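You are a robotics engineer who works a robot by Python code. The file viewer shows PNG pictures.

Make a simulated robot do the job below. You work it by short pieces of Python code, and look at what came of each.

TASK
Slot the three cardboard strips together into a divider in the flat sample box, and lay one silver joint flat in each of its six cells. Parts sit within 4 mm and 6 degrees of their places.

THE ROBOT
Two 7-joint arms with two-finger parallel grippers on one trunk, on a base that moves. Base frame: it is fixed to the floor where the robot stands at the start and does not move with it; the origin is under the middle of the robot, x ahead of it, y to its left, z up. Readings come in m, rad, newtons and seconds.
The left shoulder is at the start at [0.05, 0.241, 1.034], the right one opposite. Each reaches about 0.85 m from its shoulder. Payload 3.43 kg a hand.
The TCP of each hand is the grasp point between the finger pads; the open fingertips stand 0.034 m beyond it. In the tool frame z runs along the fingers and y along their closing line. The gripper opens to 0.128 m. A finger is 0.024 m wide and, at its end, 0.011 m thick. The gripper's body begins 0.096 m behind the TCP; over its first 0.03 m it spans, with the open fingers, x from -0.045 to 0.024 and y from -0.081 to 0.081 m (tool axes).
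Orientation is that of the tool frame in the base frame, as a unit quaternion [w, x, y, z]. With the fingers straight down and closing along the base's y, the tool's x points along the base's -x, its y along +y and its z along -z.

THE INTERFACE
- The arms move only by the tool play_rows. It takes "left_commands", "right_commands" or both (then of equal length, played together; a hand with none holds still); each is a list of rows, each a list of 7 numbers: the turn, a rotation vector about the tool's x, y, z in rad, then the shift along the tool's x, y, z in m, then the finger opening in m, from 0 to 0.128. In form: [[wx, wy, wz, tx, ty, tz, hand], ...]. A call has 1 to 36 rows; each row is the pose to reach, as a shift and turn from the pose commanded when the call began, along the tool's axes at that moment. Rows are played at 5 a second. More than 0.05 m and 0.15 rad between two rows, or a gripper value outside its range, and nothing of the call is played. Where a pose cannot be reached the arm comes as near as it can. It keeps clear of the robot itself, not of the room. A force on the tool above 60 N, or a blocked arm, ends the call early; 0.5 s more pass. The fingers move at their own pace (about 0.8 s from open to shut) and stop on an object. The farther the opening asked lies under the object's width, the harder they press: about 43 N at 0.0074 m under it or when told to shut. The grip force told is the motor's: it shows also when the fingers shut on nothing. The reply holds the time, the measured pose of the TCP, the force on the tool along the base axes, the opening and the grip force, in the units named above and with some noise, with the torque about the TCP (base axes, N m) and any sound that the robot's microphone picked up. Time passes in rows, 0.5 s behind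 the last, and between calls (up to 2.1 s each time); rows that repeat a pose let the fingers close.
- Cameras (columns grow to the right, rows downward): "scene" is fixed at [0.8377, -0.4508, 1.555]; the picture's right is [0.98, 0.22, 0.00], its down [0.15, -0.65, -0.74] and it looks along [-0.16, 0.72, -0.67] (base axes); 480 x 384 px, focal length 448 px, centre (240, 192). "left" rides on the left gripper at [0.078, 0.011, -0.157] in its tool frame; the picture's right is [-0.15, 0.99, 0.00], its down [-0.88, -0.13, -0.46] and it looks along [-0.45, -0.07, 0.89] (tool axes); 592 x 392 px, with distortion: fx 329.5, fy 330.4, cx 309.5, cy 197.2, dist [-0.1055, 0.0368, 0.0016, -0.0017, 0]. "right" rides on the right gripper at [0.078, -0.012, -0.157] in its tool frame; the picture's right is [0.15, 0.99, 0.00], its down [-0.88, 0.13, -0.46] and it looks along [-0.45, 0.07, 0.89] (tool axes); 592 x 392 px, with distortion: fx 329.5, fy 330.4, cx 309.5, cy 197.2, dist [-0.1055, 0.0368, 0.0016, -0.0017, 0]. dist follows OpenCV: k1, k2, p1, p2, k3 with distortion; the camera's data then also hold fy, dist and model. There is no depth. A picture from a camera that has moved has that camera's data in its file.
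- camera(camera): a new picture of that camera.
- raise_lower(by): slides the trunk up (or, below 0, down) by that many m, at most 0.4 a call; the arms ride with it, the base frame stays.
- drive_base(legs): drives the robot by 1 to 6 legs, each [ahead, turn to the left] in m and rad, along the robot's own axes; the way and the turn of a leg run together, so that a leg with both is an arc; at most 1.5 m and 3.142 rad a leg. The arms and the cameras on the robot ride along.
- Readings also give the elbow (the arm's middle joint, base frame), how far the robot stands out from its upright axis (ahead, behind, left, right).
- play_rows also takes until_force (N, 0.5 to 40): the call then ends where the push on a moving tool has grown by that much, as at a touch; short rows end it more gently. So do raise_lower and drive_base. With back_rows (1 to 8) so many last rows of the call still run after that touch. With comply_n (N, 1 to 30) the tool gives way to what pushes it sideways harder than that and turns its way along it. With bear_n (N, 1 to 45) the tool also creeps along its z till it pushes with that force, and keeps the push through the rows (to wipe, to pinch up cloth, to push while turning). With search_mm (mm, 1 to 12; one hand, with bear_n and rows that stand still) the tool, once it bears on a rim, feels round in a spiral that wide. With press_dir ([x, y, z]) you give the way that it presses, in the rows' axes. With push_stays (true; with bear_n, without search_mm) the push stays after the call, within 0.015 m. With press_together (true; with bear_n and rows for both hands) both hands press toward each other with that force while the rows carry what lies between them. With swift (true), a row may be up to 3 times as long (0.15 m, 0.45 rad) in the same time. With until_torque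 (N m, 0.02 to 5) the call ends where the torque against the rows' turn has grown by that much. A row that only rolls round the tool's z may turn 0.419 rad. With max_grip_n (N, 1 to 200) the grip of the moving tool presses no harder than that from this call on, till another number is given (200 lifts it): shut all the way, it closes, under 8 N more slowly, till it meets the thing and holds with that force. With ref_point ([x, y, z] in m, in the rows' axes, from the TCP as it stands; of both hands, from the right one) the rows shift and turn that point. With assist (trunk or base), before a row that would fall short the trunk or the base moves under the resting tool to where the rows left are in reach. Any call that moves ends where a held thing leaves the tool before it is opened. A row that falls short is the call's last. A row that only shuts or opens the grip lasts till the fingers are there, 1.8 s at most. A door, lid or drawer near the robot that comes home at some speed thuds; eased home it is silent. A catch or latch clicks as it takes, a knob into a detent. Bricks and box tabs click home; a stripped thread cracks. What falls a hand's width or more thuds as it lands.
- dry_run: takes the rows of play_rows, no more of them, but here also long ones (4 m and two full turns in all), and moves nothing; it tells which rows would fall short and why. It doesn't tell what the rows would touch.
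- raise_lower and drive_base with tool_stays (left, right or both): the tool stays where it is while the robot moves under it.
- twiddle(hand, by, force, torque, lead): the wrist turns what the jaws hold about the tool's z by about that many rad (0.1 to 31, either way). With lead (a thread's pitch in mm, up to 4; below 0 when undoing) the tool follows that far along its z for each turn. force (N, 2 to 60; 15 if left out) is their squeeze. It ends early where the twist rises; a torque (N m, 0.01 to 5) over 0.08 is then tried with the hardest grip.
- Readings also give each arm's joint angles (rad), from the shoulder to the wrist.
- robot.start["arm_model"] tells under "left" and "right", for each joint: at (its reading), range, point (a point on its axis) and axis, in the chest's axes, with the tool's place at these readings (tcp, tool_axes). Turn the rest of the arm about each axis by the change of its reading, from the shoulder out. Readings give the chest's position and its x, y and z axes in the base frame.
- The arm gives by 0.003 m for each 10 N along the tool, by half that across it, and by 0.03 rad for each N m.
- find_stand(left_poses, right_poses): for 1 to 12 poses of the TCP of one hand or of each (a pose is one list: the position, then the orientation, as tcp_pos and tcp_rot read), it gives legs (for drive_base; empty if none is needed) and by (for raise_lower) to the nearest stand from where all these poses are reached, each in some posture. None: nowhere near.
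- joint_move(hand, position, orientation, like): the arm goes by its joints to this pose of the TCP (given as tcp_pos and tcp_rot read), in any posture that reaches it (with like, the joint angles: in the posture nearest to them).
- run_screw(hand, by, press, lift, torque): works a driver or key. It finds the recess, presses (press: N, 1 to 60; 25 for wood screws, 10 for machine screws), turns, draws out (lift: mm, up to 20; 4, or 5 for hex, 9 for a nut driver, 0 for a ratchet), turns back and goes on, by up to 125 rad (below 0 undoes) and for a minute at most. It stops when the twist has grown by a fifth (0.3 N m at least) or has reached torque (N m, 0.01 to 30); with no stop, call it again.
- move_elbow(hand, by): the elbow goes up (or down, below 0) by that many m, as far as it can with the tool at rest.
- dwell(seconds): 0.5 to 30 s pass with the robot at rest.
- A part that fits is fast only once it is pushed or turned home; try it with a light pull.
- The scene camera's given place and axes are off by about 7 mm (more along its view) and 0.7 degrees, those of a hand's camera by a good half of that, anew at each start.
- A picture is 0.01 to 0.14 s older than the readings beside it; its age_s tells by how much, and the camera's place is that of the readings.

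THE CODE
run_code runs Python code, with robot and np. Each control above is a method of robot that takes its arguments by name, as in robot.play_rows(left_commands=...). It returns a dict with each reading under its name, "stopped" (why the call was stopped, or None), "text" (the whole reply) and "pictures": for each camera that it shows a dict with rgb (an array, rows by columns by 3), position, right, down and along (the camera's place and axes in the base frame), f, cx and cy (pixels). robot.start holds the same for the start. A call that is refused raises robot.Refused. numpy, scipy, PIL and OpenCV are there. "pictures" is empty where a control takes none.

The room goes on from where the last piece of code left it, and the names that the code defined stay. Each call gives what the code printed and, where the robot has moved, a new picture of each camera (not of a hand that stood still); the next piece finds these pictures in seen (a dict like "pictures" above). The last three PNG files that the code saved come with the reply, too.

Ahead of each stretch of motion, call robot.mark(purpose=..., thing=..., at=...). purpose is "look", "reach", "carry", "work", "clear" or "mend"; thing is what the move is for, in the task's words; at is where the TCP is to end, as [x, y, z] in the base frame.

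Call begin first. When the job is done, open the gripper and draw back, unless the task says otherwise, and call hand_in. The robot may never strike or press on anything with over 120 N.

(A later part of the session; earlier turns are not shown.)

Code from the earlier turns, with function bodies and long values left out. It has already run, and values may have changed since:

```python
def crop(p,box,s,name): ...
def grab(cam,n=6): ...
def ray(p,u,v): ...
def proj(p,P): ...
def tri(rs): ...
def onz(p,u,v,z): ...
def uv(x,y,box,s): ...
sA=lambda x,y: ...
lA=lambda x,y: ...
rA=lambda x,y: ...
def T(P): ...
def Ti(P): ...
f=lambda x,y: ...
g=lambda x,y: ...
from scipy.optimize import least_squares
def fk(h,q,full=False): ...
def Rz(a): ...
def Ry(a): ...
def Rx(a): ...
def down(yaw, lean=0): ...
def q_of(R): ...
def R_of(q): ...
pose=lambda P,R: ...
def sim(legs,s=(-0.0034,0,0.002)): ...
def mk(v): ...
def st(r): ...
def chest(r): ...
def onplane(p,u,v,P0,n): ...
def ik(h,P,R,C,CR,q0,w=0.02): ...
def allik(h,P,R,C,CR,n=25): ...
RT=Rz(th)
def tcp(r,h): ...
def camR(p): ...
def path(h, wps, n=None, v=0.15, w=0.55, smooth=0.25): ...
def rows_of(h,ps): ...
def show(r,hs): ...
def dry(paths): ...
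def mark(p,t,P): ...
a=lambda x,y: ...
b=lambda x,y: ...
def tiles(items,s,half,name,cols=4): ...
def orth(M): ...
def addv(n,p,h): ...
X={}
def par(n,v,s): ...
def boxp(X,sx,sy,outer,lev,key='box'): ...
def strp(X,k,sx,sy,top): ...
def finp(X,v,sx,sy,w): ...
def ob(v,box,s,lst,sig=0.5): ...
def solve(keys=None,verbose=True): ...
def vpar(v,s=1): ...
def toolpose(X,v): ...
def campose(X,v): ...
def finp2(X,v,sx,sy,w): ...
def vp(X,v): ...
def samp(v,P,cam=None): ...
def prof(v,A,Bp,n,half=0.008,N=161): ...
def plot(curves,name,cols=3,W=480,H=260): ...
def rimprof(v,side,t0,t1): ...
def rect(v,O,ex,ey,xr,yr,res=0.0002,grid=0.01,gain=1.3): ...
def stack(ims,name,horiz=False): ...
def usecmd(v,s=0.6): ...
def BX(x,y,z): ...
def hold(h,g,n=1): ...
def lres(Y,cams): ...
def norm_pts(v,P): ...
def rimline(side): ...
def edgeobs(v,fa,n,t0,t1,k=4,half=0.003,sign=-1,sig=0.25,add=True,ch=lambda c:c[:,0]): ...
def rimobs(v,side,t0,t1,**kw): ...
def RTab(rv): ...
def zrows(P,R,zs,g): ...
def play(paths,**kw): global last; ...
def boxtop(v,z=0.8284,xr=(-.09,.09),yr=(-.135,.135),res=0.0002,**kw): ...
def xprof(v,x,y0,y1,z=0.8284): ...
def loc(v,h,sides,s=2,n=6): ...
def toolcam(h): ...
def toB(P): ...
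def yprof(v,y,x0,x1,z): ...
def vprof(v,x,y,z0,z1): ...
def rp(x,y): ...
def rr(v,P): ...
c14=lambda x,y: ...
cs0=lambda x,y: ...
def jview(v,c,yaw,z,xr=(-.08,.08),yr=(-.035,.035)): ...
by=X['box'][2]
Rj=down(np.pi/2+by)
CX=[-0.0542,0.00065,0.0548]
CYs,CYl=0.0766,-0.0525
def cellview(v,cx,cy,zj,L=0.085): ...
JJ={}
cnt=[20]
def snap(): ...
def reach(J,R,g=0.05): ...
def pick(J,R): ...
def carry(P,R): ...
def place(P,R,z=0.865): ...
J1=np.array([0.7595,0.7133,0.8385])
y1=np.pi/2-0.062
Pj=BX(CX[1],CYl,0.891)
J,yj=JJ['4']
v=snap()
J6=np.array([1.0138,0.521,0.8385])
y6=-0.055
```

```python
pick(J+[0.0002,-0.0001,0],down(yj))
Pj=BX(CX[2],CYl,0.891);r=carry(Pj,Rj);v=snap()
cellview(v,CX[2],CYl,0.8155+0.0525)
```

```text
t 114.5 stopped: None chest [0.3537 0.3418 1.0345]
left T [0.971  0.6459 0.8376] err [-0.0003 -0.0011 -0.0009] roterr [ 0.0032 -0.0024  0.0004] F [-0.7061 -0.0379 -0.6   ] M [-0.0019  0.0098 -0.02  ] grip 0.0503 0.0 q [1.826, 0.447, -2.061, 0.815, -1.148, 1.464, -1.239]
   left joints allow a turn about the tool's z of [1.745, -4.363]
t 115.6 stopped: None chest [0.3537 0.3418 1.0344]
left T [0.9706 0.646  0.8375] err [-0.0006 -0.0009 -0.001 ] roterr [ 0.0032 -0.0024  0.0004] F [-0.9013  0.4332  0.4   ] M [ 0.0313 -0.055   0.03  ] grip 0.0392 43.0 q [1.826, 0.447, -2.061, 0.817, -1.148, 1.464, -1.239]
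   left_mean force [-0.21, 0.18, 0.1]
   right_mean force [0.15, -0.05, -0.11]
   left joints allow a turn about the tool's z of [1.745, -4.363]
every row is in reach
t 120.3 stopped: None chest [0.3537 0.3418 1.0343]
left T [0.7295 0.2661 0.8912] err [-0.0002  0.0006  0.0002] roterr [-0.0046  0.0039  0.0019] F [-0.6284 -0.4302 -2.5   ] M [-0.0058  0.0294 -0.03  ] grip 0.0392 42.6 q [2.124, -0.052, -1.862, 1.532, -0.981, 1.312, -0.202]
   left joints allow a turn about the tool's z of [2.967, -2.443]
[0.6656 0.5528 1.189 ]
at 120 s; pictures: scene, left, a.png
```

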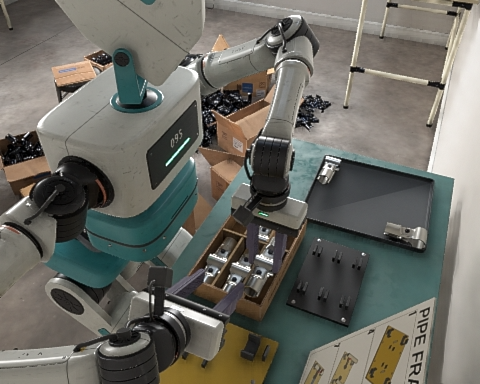

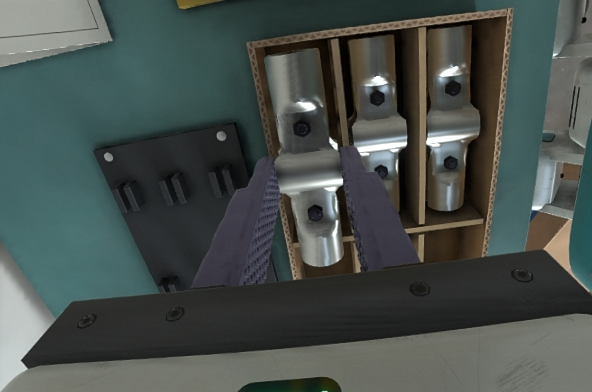

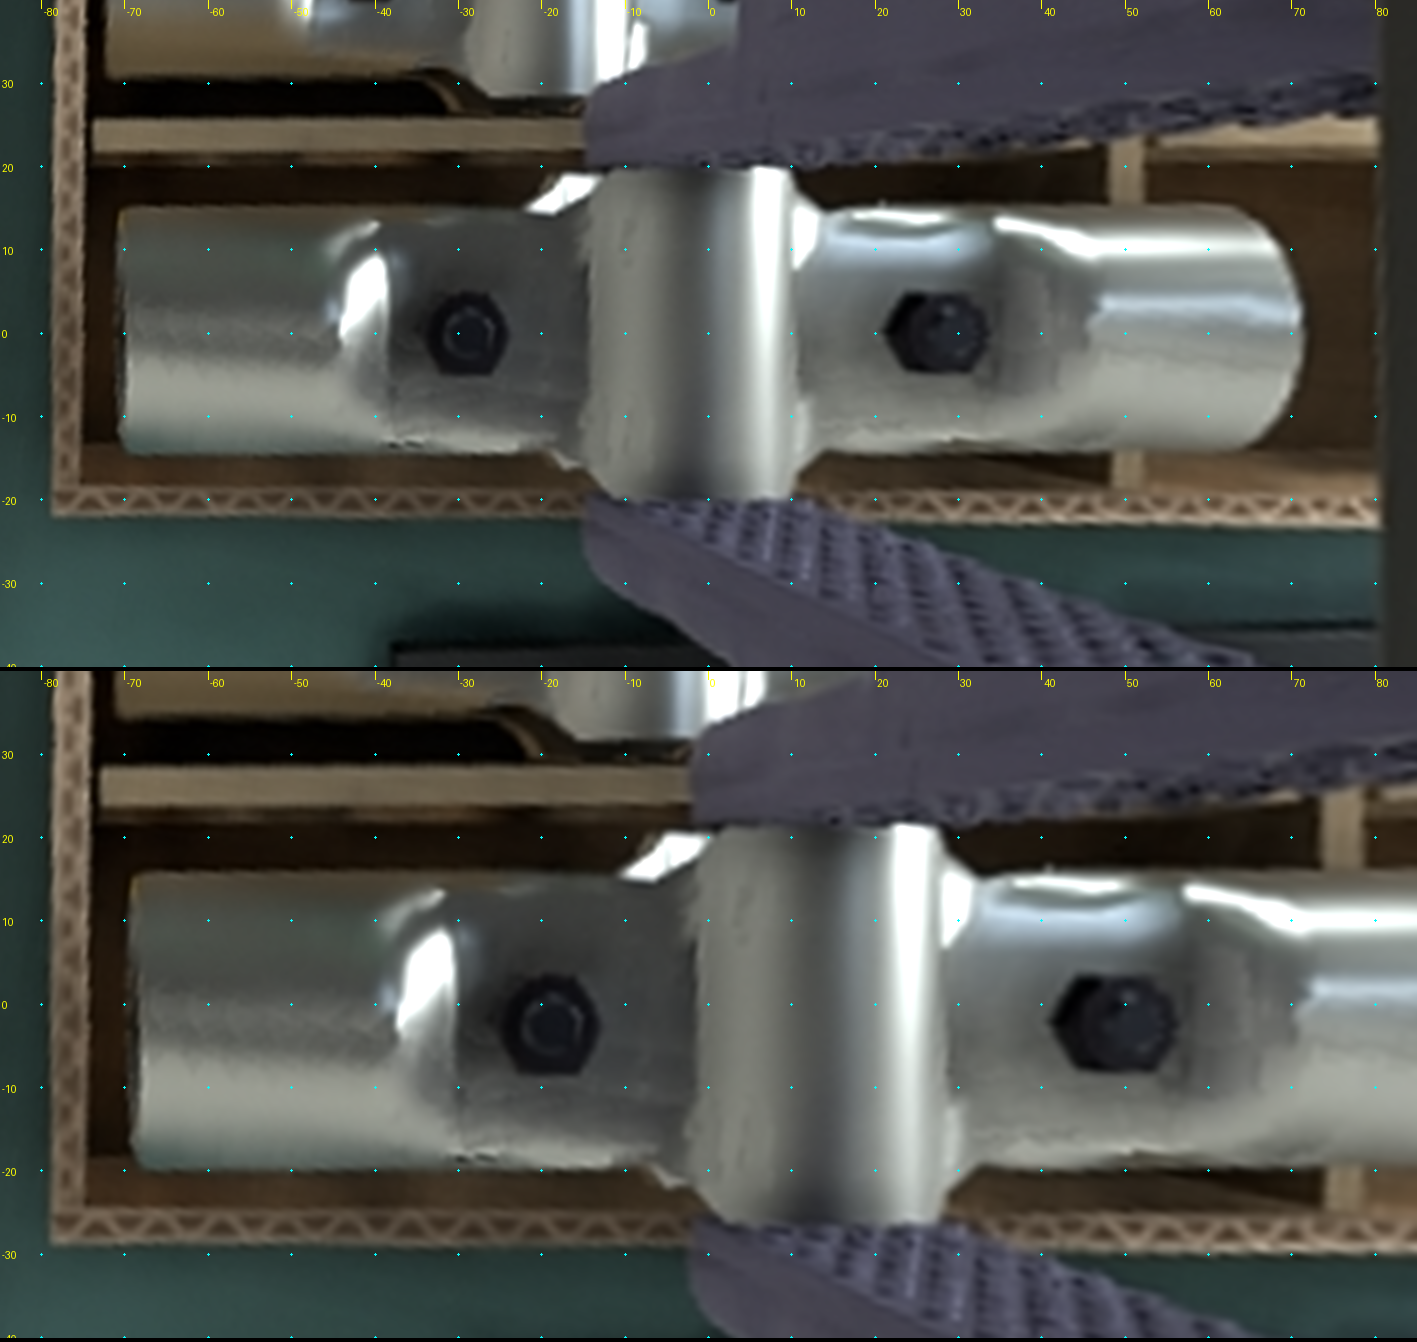

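```python
r=place(Pj+[0.0003,-.0006,0],down(np.pi/2+by-0.003),0.865);v=snap();cellview(v,CX[2],CYl,0.816)
ln=-0.18;y6=-0.055;R6_=down(y6,ln)
G6=np.array([1.0142,0.5212,0.8065])
def tcp_for(G,R): return np.array(G)-0.0316*(RT.T@R)[:,2]
J=tcp_for(G6,R6_);print(J)
r=reach(J,R6_);v=snap()
stack([jview(v,G6,y6,0.8155,(-.1,.04)),jview(v,G6,y6,0.803,(-.1,.04))],'b.png')
```

```text
t 122.1 stopped: None chest [0.3537 0.3419 1.0343]
left T [0.7289 0.2649 0.8659] err [-0.0011 -0.      0.0009] roterr [-0.0026 -0.003   0.0005] F [-0.7061 -0.0379 -1.2   ] M [-0.0138 -0.0333  0.01  ] grip 0.0392 43.3 q [2.087, -0.068, -1.895, 1.553, -1.021, 1.264, -0.183]
   left joints allow a turn about the tool's z of [2.967, -2.094]
t 122.9 stopped: None chest [0.3537 0.3418 1.0343]
left T [0.7289 0.2648 0.866 ] err [-0.0011 -0.0001  0.001 ] roterr [-0.0026 -0.003   0.0021] F [0.1962 0.0388 0.2   ] M [ 0.0137 -0.0177  0.02  ] grip 0.0505 0.1 q [2.087, -0.068, -1.895, 1.553, -1.023, 1.264, -0.182]
   left_mean force [-0.07, 0.09, -0.16]
   right_mean force [-0.03, -0.04, 0.2]
   left joints allow a turn about the tool's z of [2.967, -2.094]
[1.0086 0.5215 0.8376]
every row is in reach
t 126.9 stopped: None chest [0.3536 0.3419 1.0343]
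left T [1.0099 0.5215 0.8587] err [ 0.0013 -0.0001 -0.0013] roterr [ 0.0004  0.0023 -0.0012] F [ 0.1758 -0.373   0.7   ] M [-0.0118  0.0079 -0.01  ] grip 0.0505 0.1 q [1.787, 0.271, -1.862, 0.84, -1.34, 1.382, -2.676]
   left joints allow a turn about the tool's z of [0.349, -5.76]
at 127 s; pictures: scene, left, a.png, b.png
```

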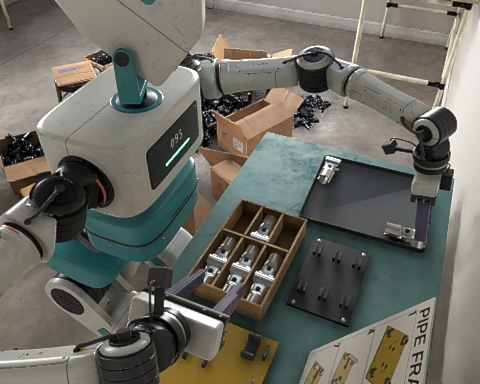

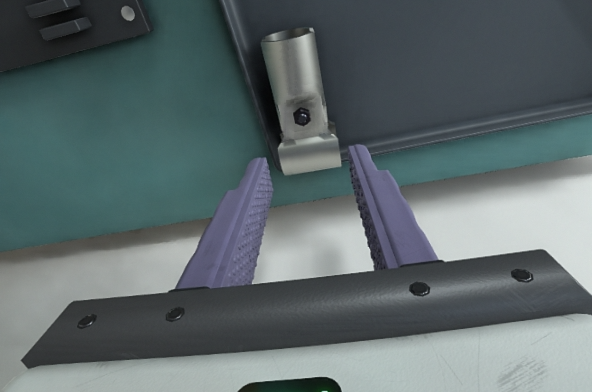

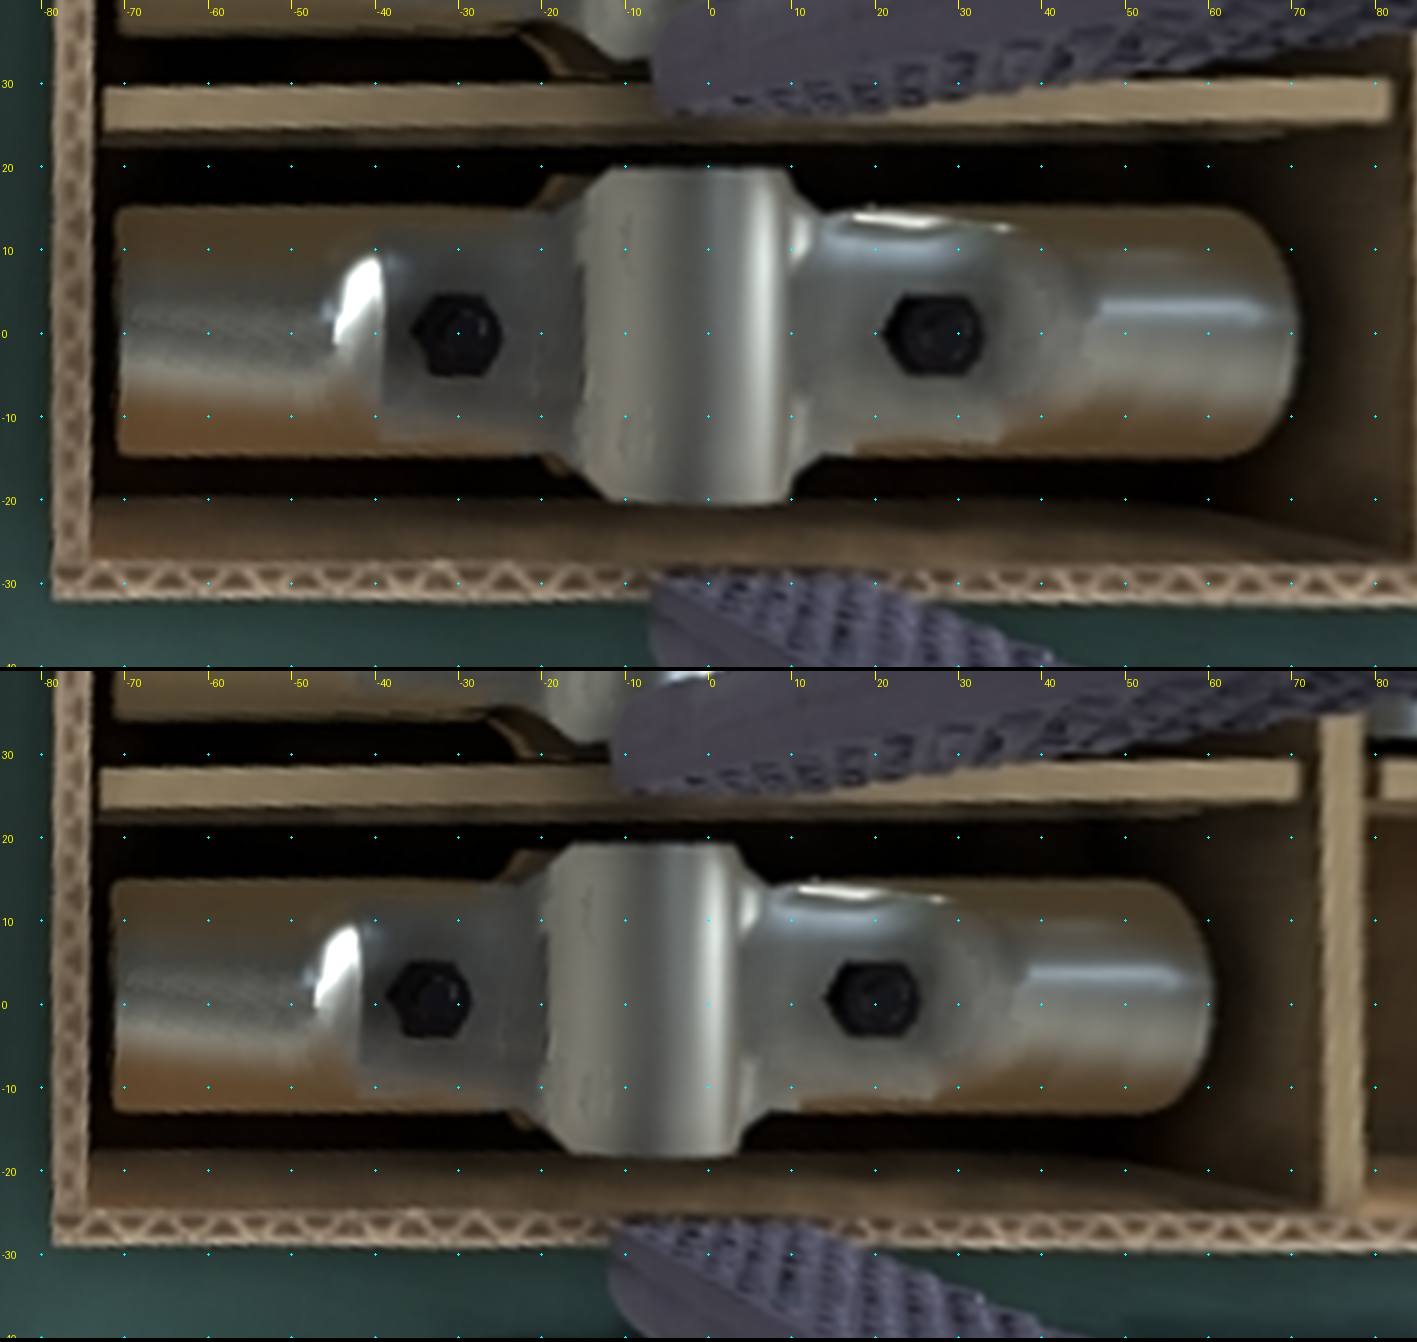

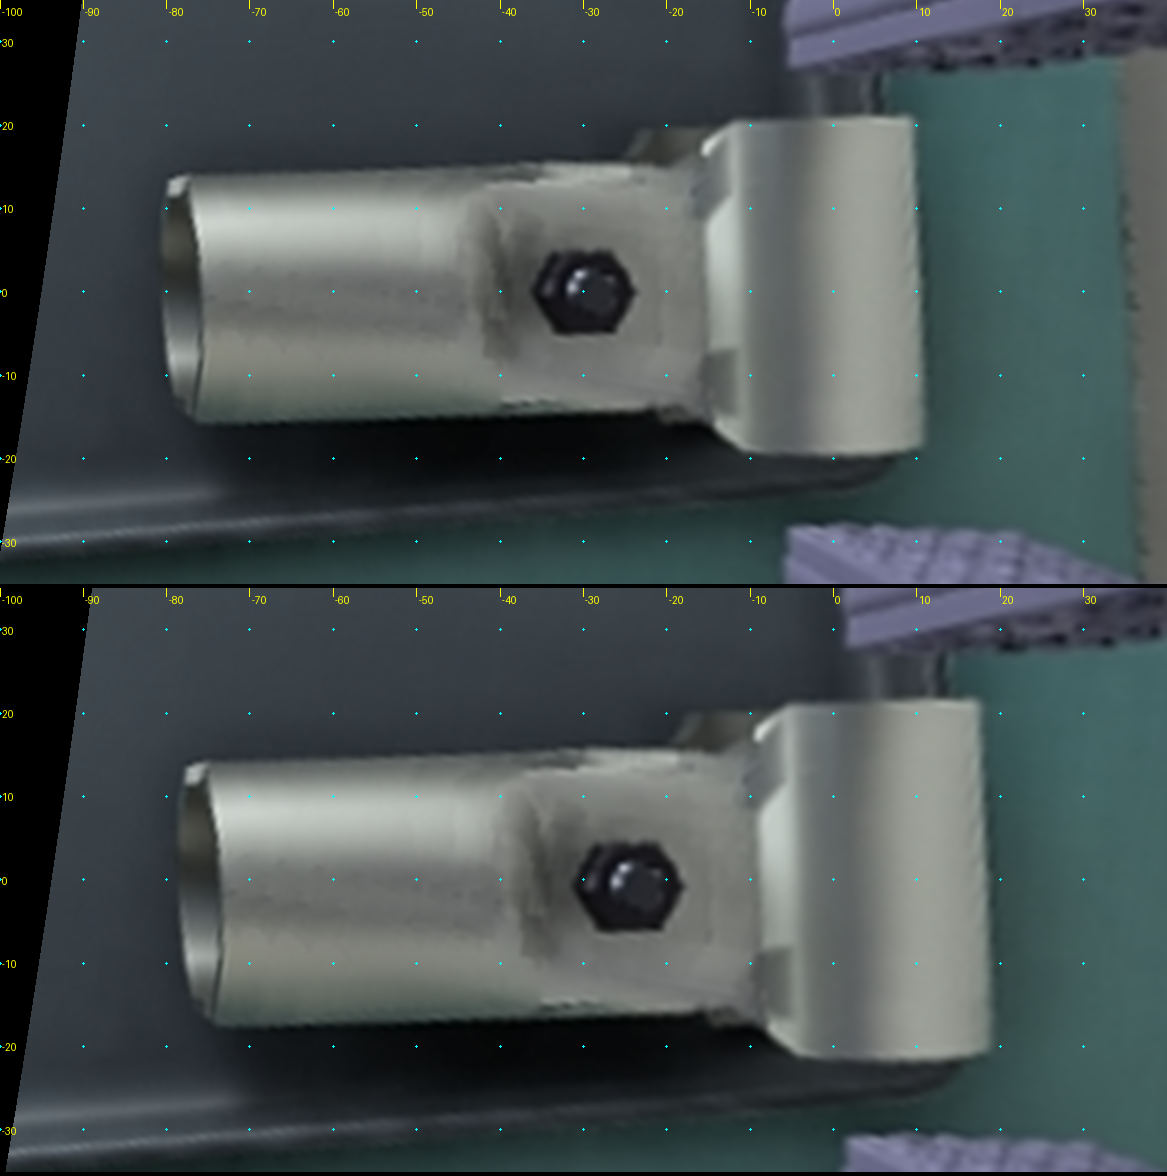

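```python
G6=G6+Rz(y6)@np.array([.0008,.0007,0]);y6+=0.025;R6_=down(y6,ln);J=tcp_for(G6,R6_)
pick(J,R6_)
Rj6=down(np.pi/2+by,ln);Pj=tcp_for(BX(CX[2],CYs+0.0303,0.8065+0.053),Rj6)
r=carry(Pj,Rj6);v=snap()
cellview(v,CX[2],CYs,0.8155+0.053)
crop(grab('right',6),(170,0,430,180),5.5,'b.png')
```

```text
t 128.2 stopped: None chest [0.3536 0.3419 1.0343]
left T [1.0096 0.5226 0.8371] err [ 0.0002  0.0006 -0.0005] roterr [0.004  0.003  0.0005] F [ 0.0573 -0.8042  0.2   ] M [ 0.0568 -0.0295 -0.01  ] grip 0.0505 0.0 q [1.754, 0.272, -1.873, 0.846, -1.358, 1.347, -2.642]
   left joints allow a turn about the tool's z of [0.349, -5.76]
t 129.3 stopped: None chest [0.3537 0.3418 1.0343]
left T [1.0096 0.5226 0.8369] err [ 0.0002  0.0006 -0.0007] roterr [0.0038 0.005  0.0005] F [0.608  0.0184 0.8   ] M [ 0.0156 -0.0275  0.03  ] grip 0.0394 42.9 q [1.754, 0.272, -1.873, 0.846, -1.358, 1.347, -2.641]
   left_mean force [0.09, 0.03, -0.12]
   right_mean force [-0.07, 0.16, -0.19]
   left joints allow a turn about the tool's z of [0.349, -5.76]
every row is in reach
t 133.5 stopped: None chest [0.3537 0.3419 1.0342]
left T [0.7351 0.4186 0.8899] err [-0.0004 -0.0005 -0.0007] roterr [-0.0007  0.004  -0.0015] F [ 0.472   0.7051 -0.5   ] M [ 0.0137 -0.0177 -0.03  ] grip 0.0394 42.8 q [2.199, 0.265, -1.972, 1.833, -1.059, 1.426, -0.269]
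   left joints allow a turn about the tool's z of [2.793, -3.84]
[0.6478 0.6523 1.2088]
at 133 s; pictures: scene, left, a.png, b.png
```

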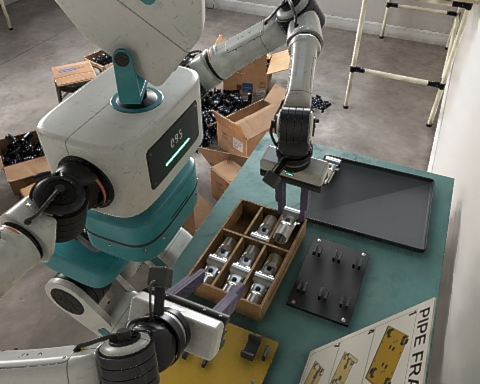

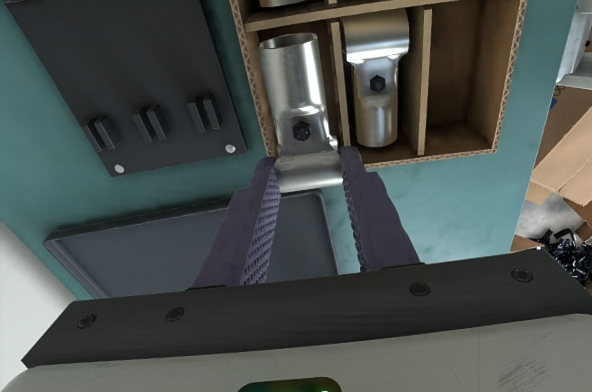

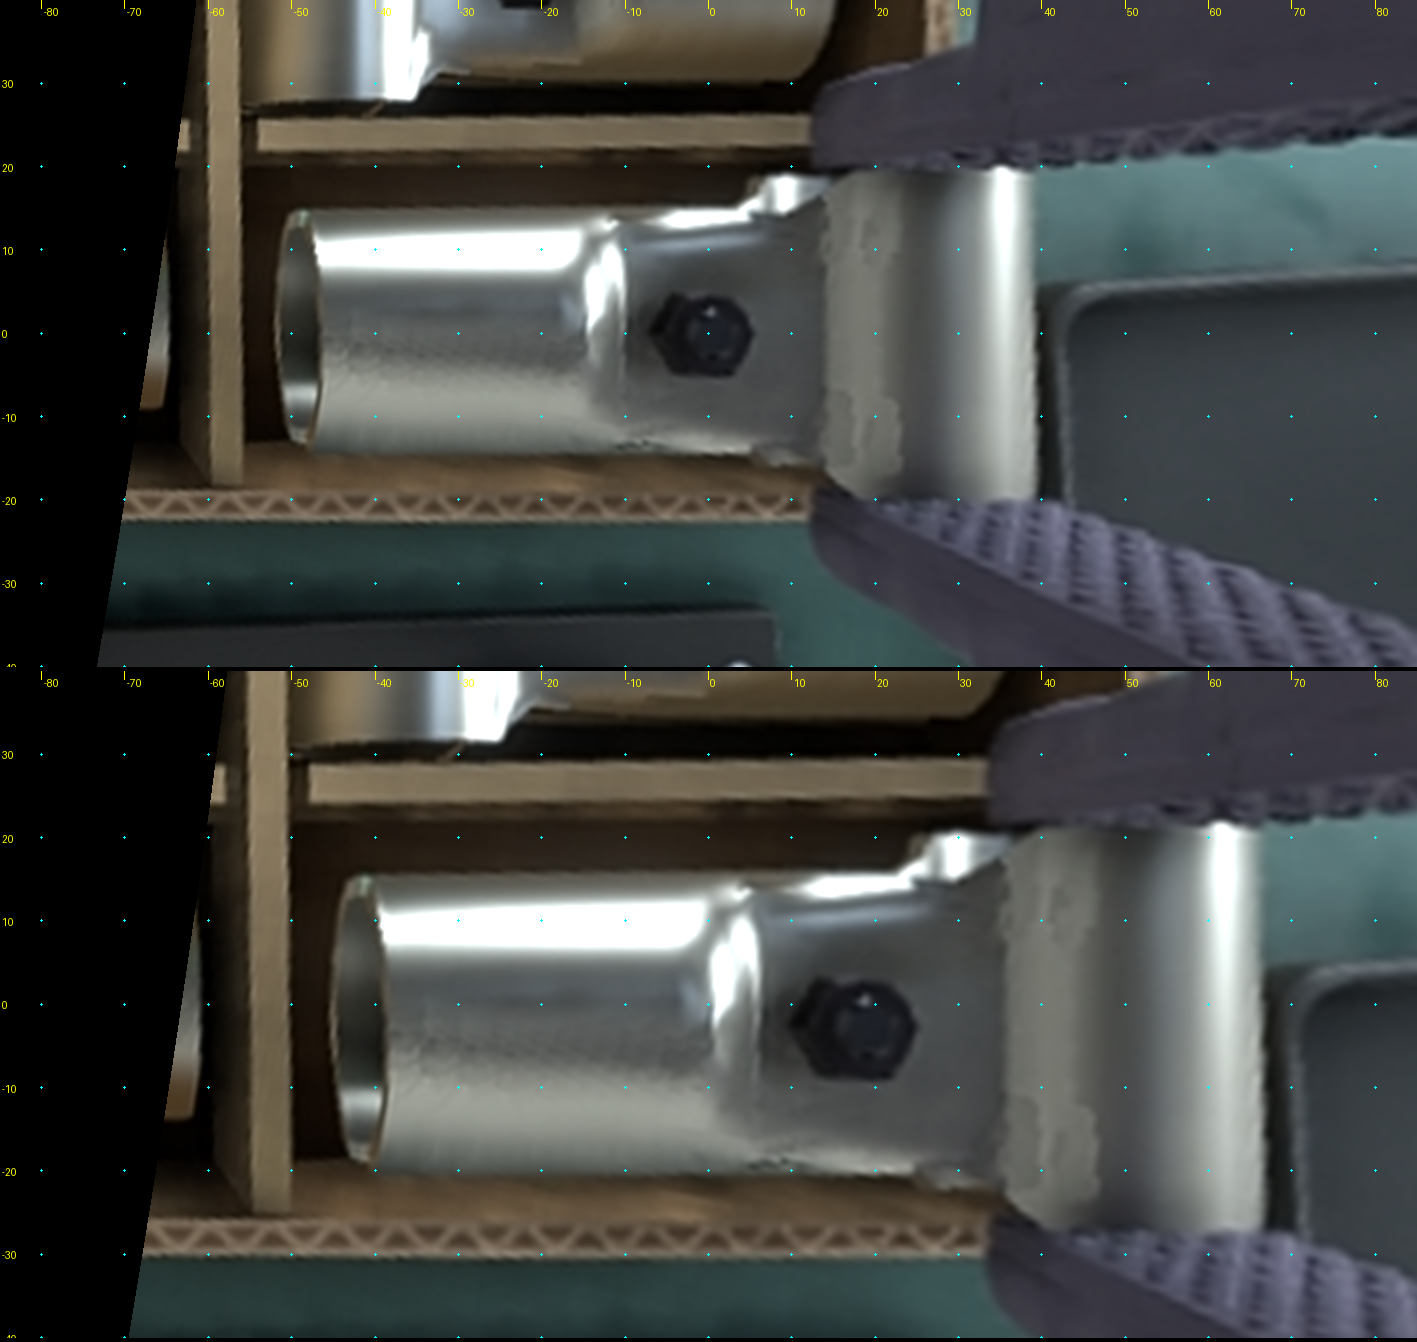

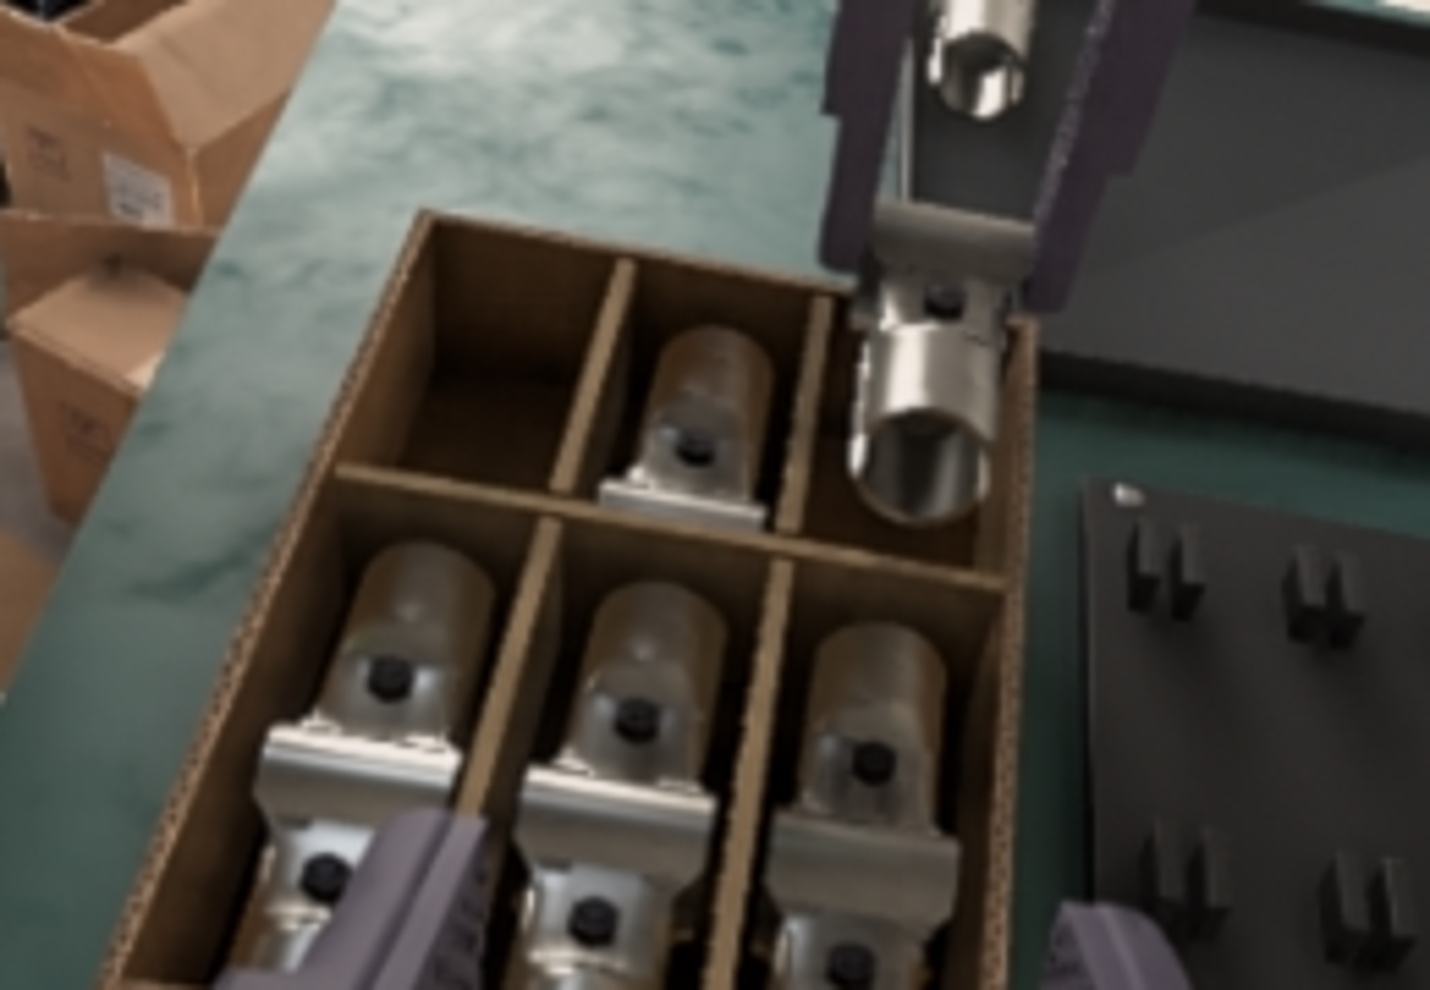

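```python
r=place(Pj+[0.0006,0,0],Rj6,0.866);v=snap();cellview(v,CX[2],CYs,0.816)
J=J1+[-.0004,.0003,0];r=reach(J,down(y1));v=snap()
jview(v,J,y1,0.8155,(-.1,.04)).save('b.png')
```

```text
t 135.1 stopped: None chest [0.3537 0.3418 1.0342]
left T [0.7366 0.4197 0.8655] err [ 0.0006  0.0005 -0.0005] roterr [-0.002   0.0025 -0.0017] F [0.0593 0.2156 0.3   ] M [ 0.0195 -0.0471  0.03  ] grip 0.0394 42.8 q [2.159, 0.258, -1.998, 1.85, -1.107, 1.381, -0.248]
   left joints allow a turn about the tool's z of [2.793, -3.665]
t 135.9 stopped: None chest [0.3537 0.3418 1.0342]
left T [0.7366 0.4197 0.8655] err [ 0.0006  0.0005 -0.0005] roterr [-0.0017 -0.0003 -0.0019] F [-0.2166 -0.4506 -0.7   ] M [ 0.0216 -0.0059  0.    ] grip 0.0499 0.6 q [2.159, 0.258, -2.0, 1.852, -1.107, 1.381, -0.246]
   left_mean force [0.06, -0.35, 0.47]
   right_mean force [-0.39, -0.09, -0.03]
   left joints allow a turn about the tool's z of [2.793, -3.665]
every row is in reach
t 139.0 stopped: None chest [0.3537 0.3418 1.0344]
left T [0.76   0.7132 0.859 ] err [ 0.0009 -0.0004 -0.001 ] roterr [ 0.      0.     -0.0035] F [-0.6274  0.0797 -1.    ] M [ 0.0118 -0.0079 -0.03  ] grip 0.0499 0.1 q [2.206, 1.203, -2.135, 1.901, -1.356, 1.536, -1.023]
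   left joints allow a turn about the tool's z of [1.92, -4.014]
at 139 s; pictures: scene, left, a.png, b.png
```

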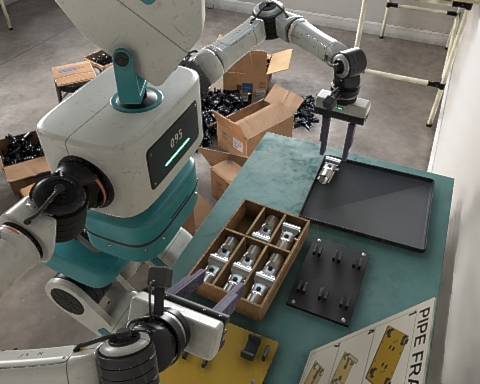

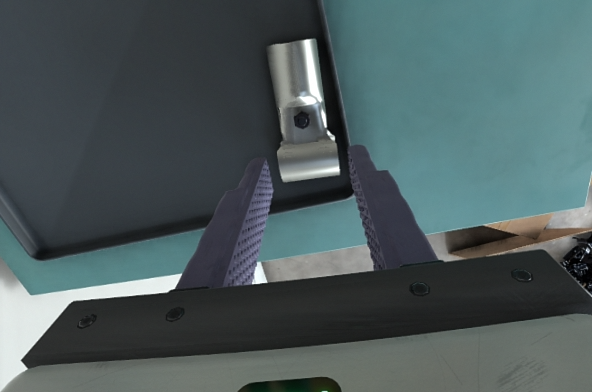

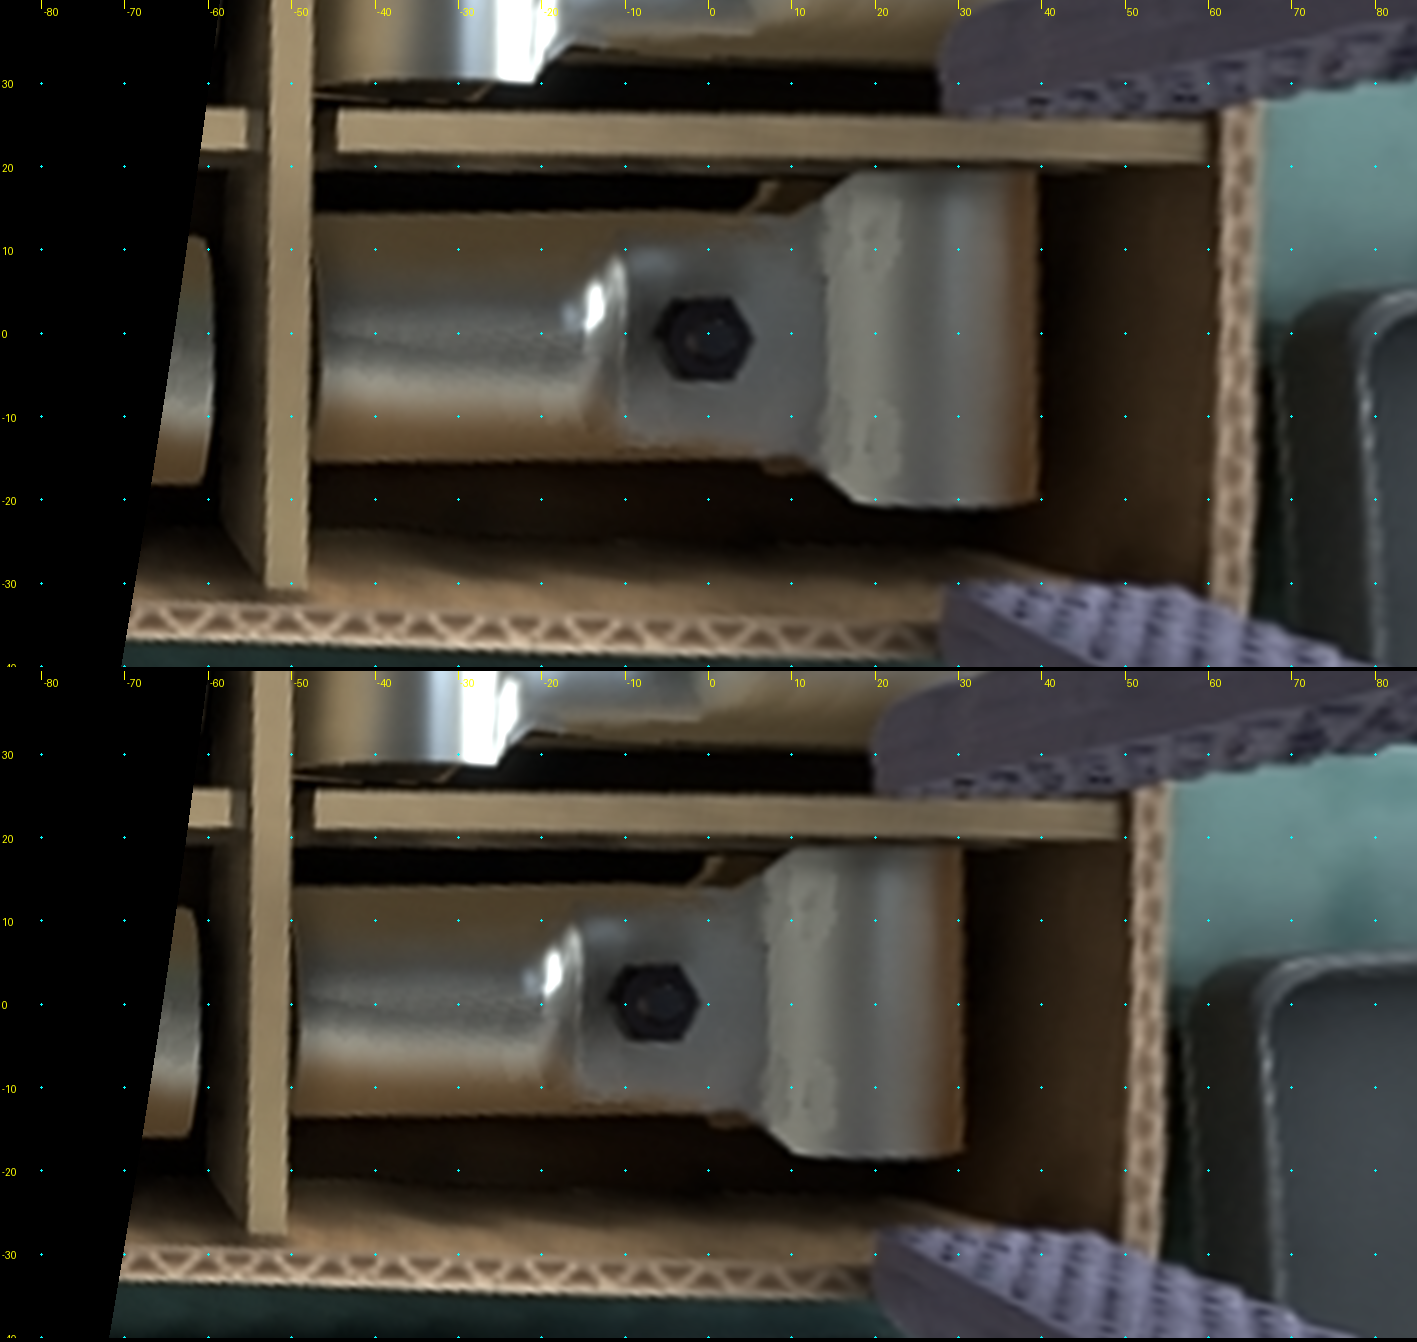

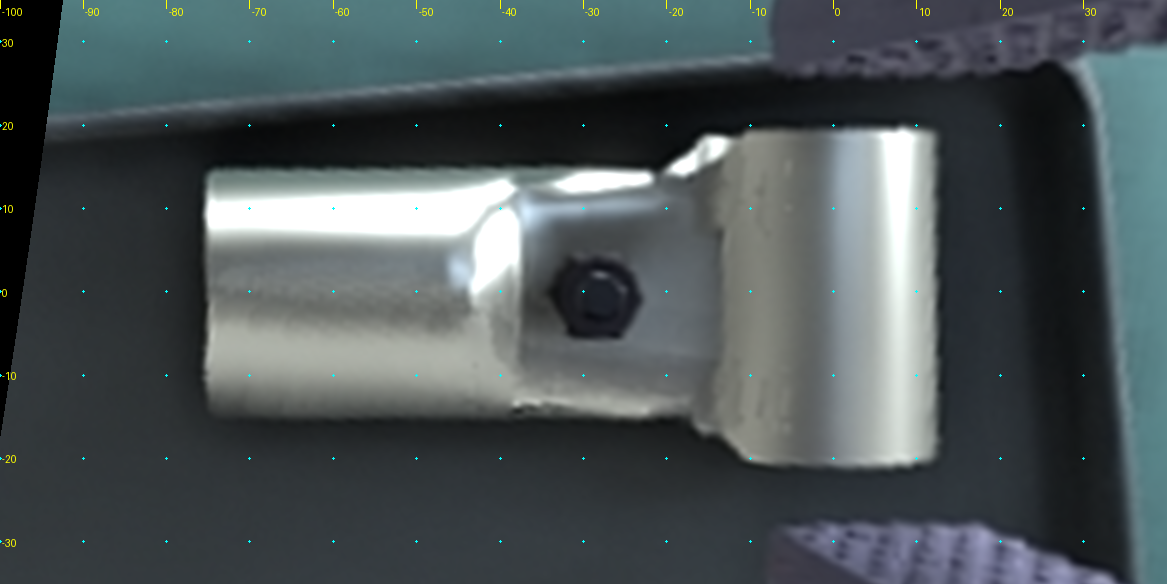

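```python
vj1=v;vrel='L%d'%(cnt[0]-1)
R16=addv('R16',grab('right',8),'right');usecmd('R16',2);X['nR16']=X['nR14'].copy()
crop(R16,(170,20,430,200),5.5,'a.png')
boxtop(vrel,z=0.8312,xr=(-.1,.1),yr=(0,.14),res=.00015).save('b.png')
```

```text
at 139 s; pictures: a.png, b.png
```

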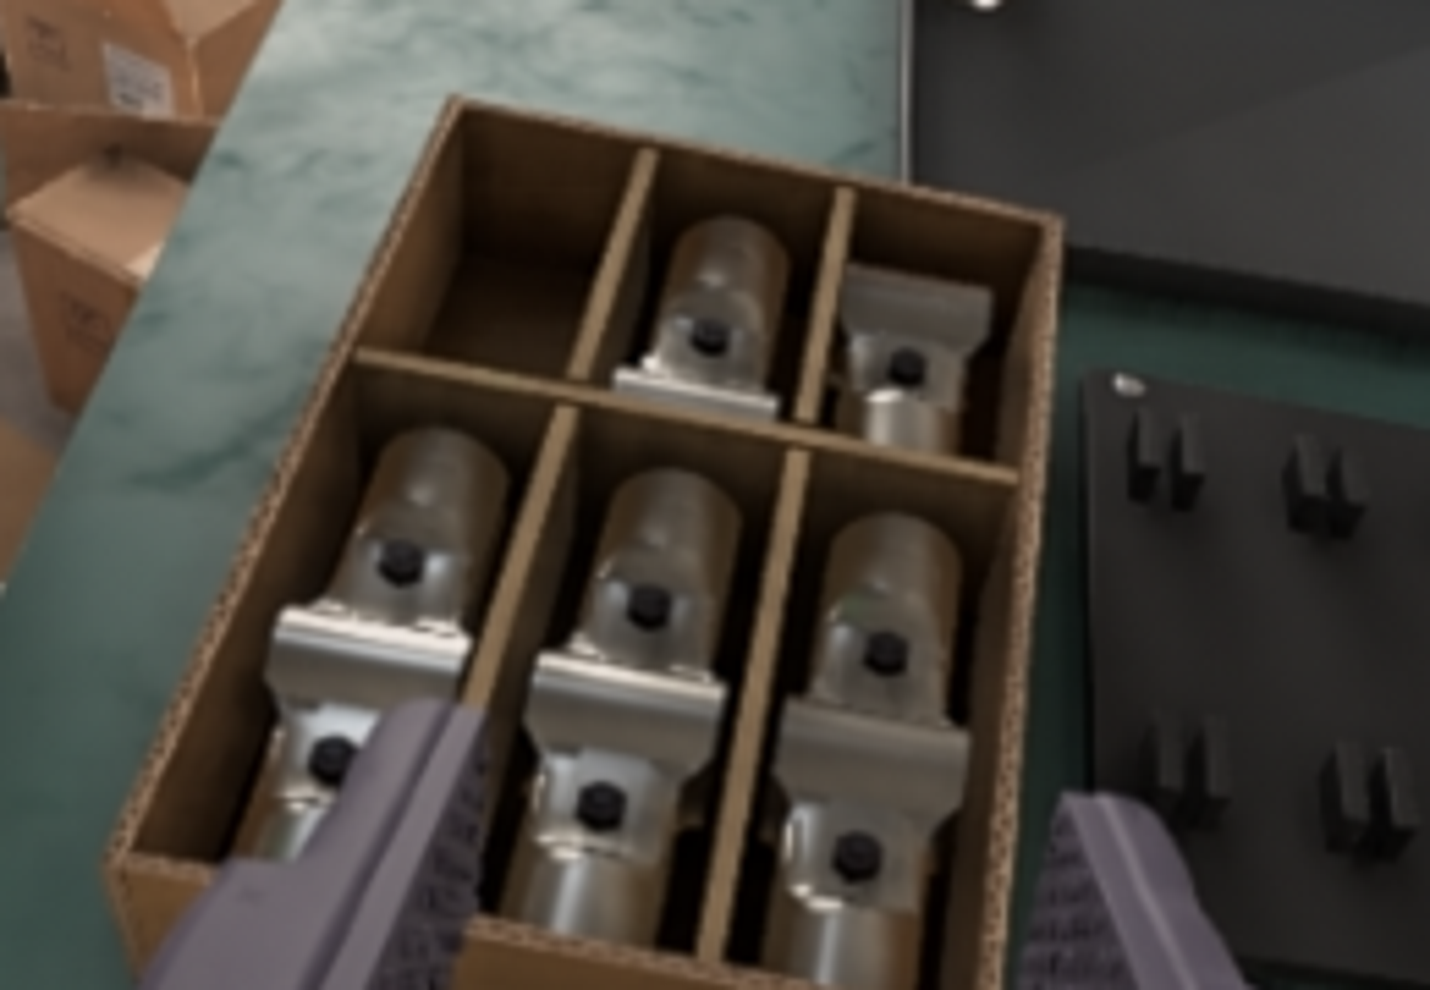

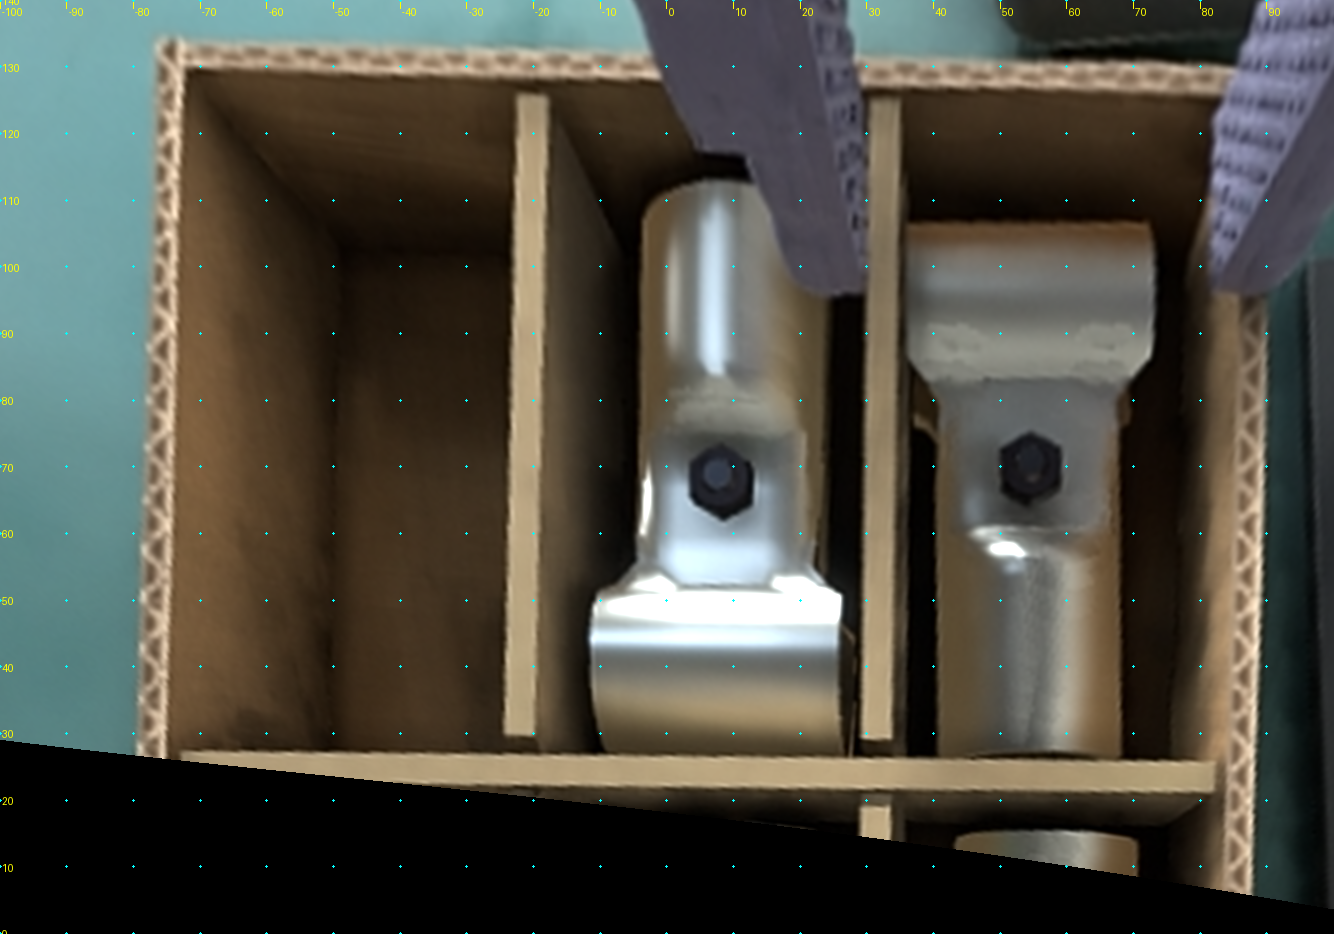

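```python
box0=X['box'].copy();c=vp(X,'R16')
old=[(421,98),(1035,208),(94,884)];new=[(452,92),(1065,215),(103,866)]
Po=np.array([onz(c,*uv(*p,(170,20),5.5),.8312) for p in old]);Pn=np.array([onz(c,*uv(*p,(170,20),5.5),.8312) for p in new])
O=BX(0,0,0)
s=least_squares(lambda x:(((Po-O)@Rz(x[2]).T+O+[x[0],x[1],0])-Pn).ravel(),[0,0,0]);print(s.x,s.fun)
X['box']=box0+(s.x+[.0038,.0007,-.023])/2;by=X['box'][2];Rb=Rz(by);Rj=down(np.pi/2+by)
J=J+Rz(y1)@np.array([.0014,-.0007,0]);pick(J,down(y1))
Pj=BX(-0.0548,0.0760+0.0302,0.891);r=carry(Pj,Rj);v=snap()
cellview(v,-0.0548,0.076,0.8155+0.0525)
```

```text
[ 0.0041  0.002  -0.029 ] [ 0.0006 -0.0007 -0.     -0.0005  0.0002 -0.     -0.0001  0.0005 -0.    ]
t 140.3 stopped: None chest [0.3537 0.3418 1.0344]
left T [0.76   0.714  0.8381] err [ 0.0001 -0.001  -0.0004] roterr [ 0.      0.     -0.0007] F [-0.2953 -0.5682  0.4   ] M [-0.0137  0.0177  0.01  ] grip 0.0499 0.0 q [2.161, 1.211, -2.149, 1.909, -1.391, 1.489, -1.023]
   left joints allow a turn about the tool's z of [1.92, -4.014]
t 141.3 stopped: None chest [0.3537 0.3418 1.0344]
left T [0.7592 0.715  0.8377] err [-0.0007  0.     -0.0008] roterr [ 0.      0.     -0.0007] F [ 0.2933 -0.4516  0.5   ] M [0.0001 0.051  0.02  ] grip 0.0393 42.8 q [2.161, 1.211, -2.147, 1.909, -1.391, 1.492, -1.023]
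   left_mean force [-0.1, -0.06, 0.16]
   right_mean force [0.19, 0.05, -0.09]
   left joints allow a turn about the tool's z of [1.92, -4.014]
every row is in reach
t 144.9 stopped: None chest [0.3538 0.3418 1.0343]
left T [0.6317 0.4304 0.8908] err [-0.0012 -0.0005 -0.0002] roterr [0.0028 0.0002 0.0007] F [-0.3526  0.236  -1.7   ] M [ 0.0412 -0.002   0.01  ] grip 0.0393 42.8 q [2.279, 0.49, -1.876, 2.269, -1.038, 1.246, -0.063]
   left joints allow a turn about the tool's z of [3.142, -3.84]
[0.6149 0.7158 1.2131]
at 145 s; pictures: scene, left, a.png
```

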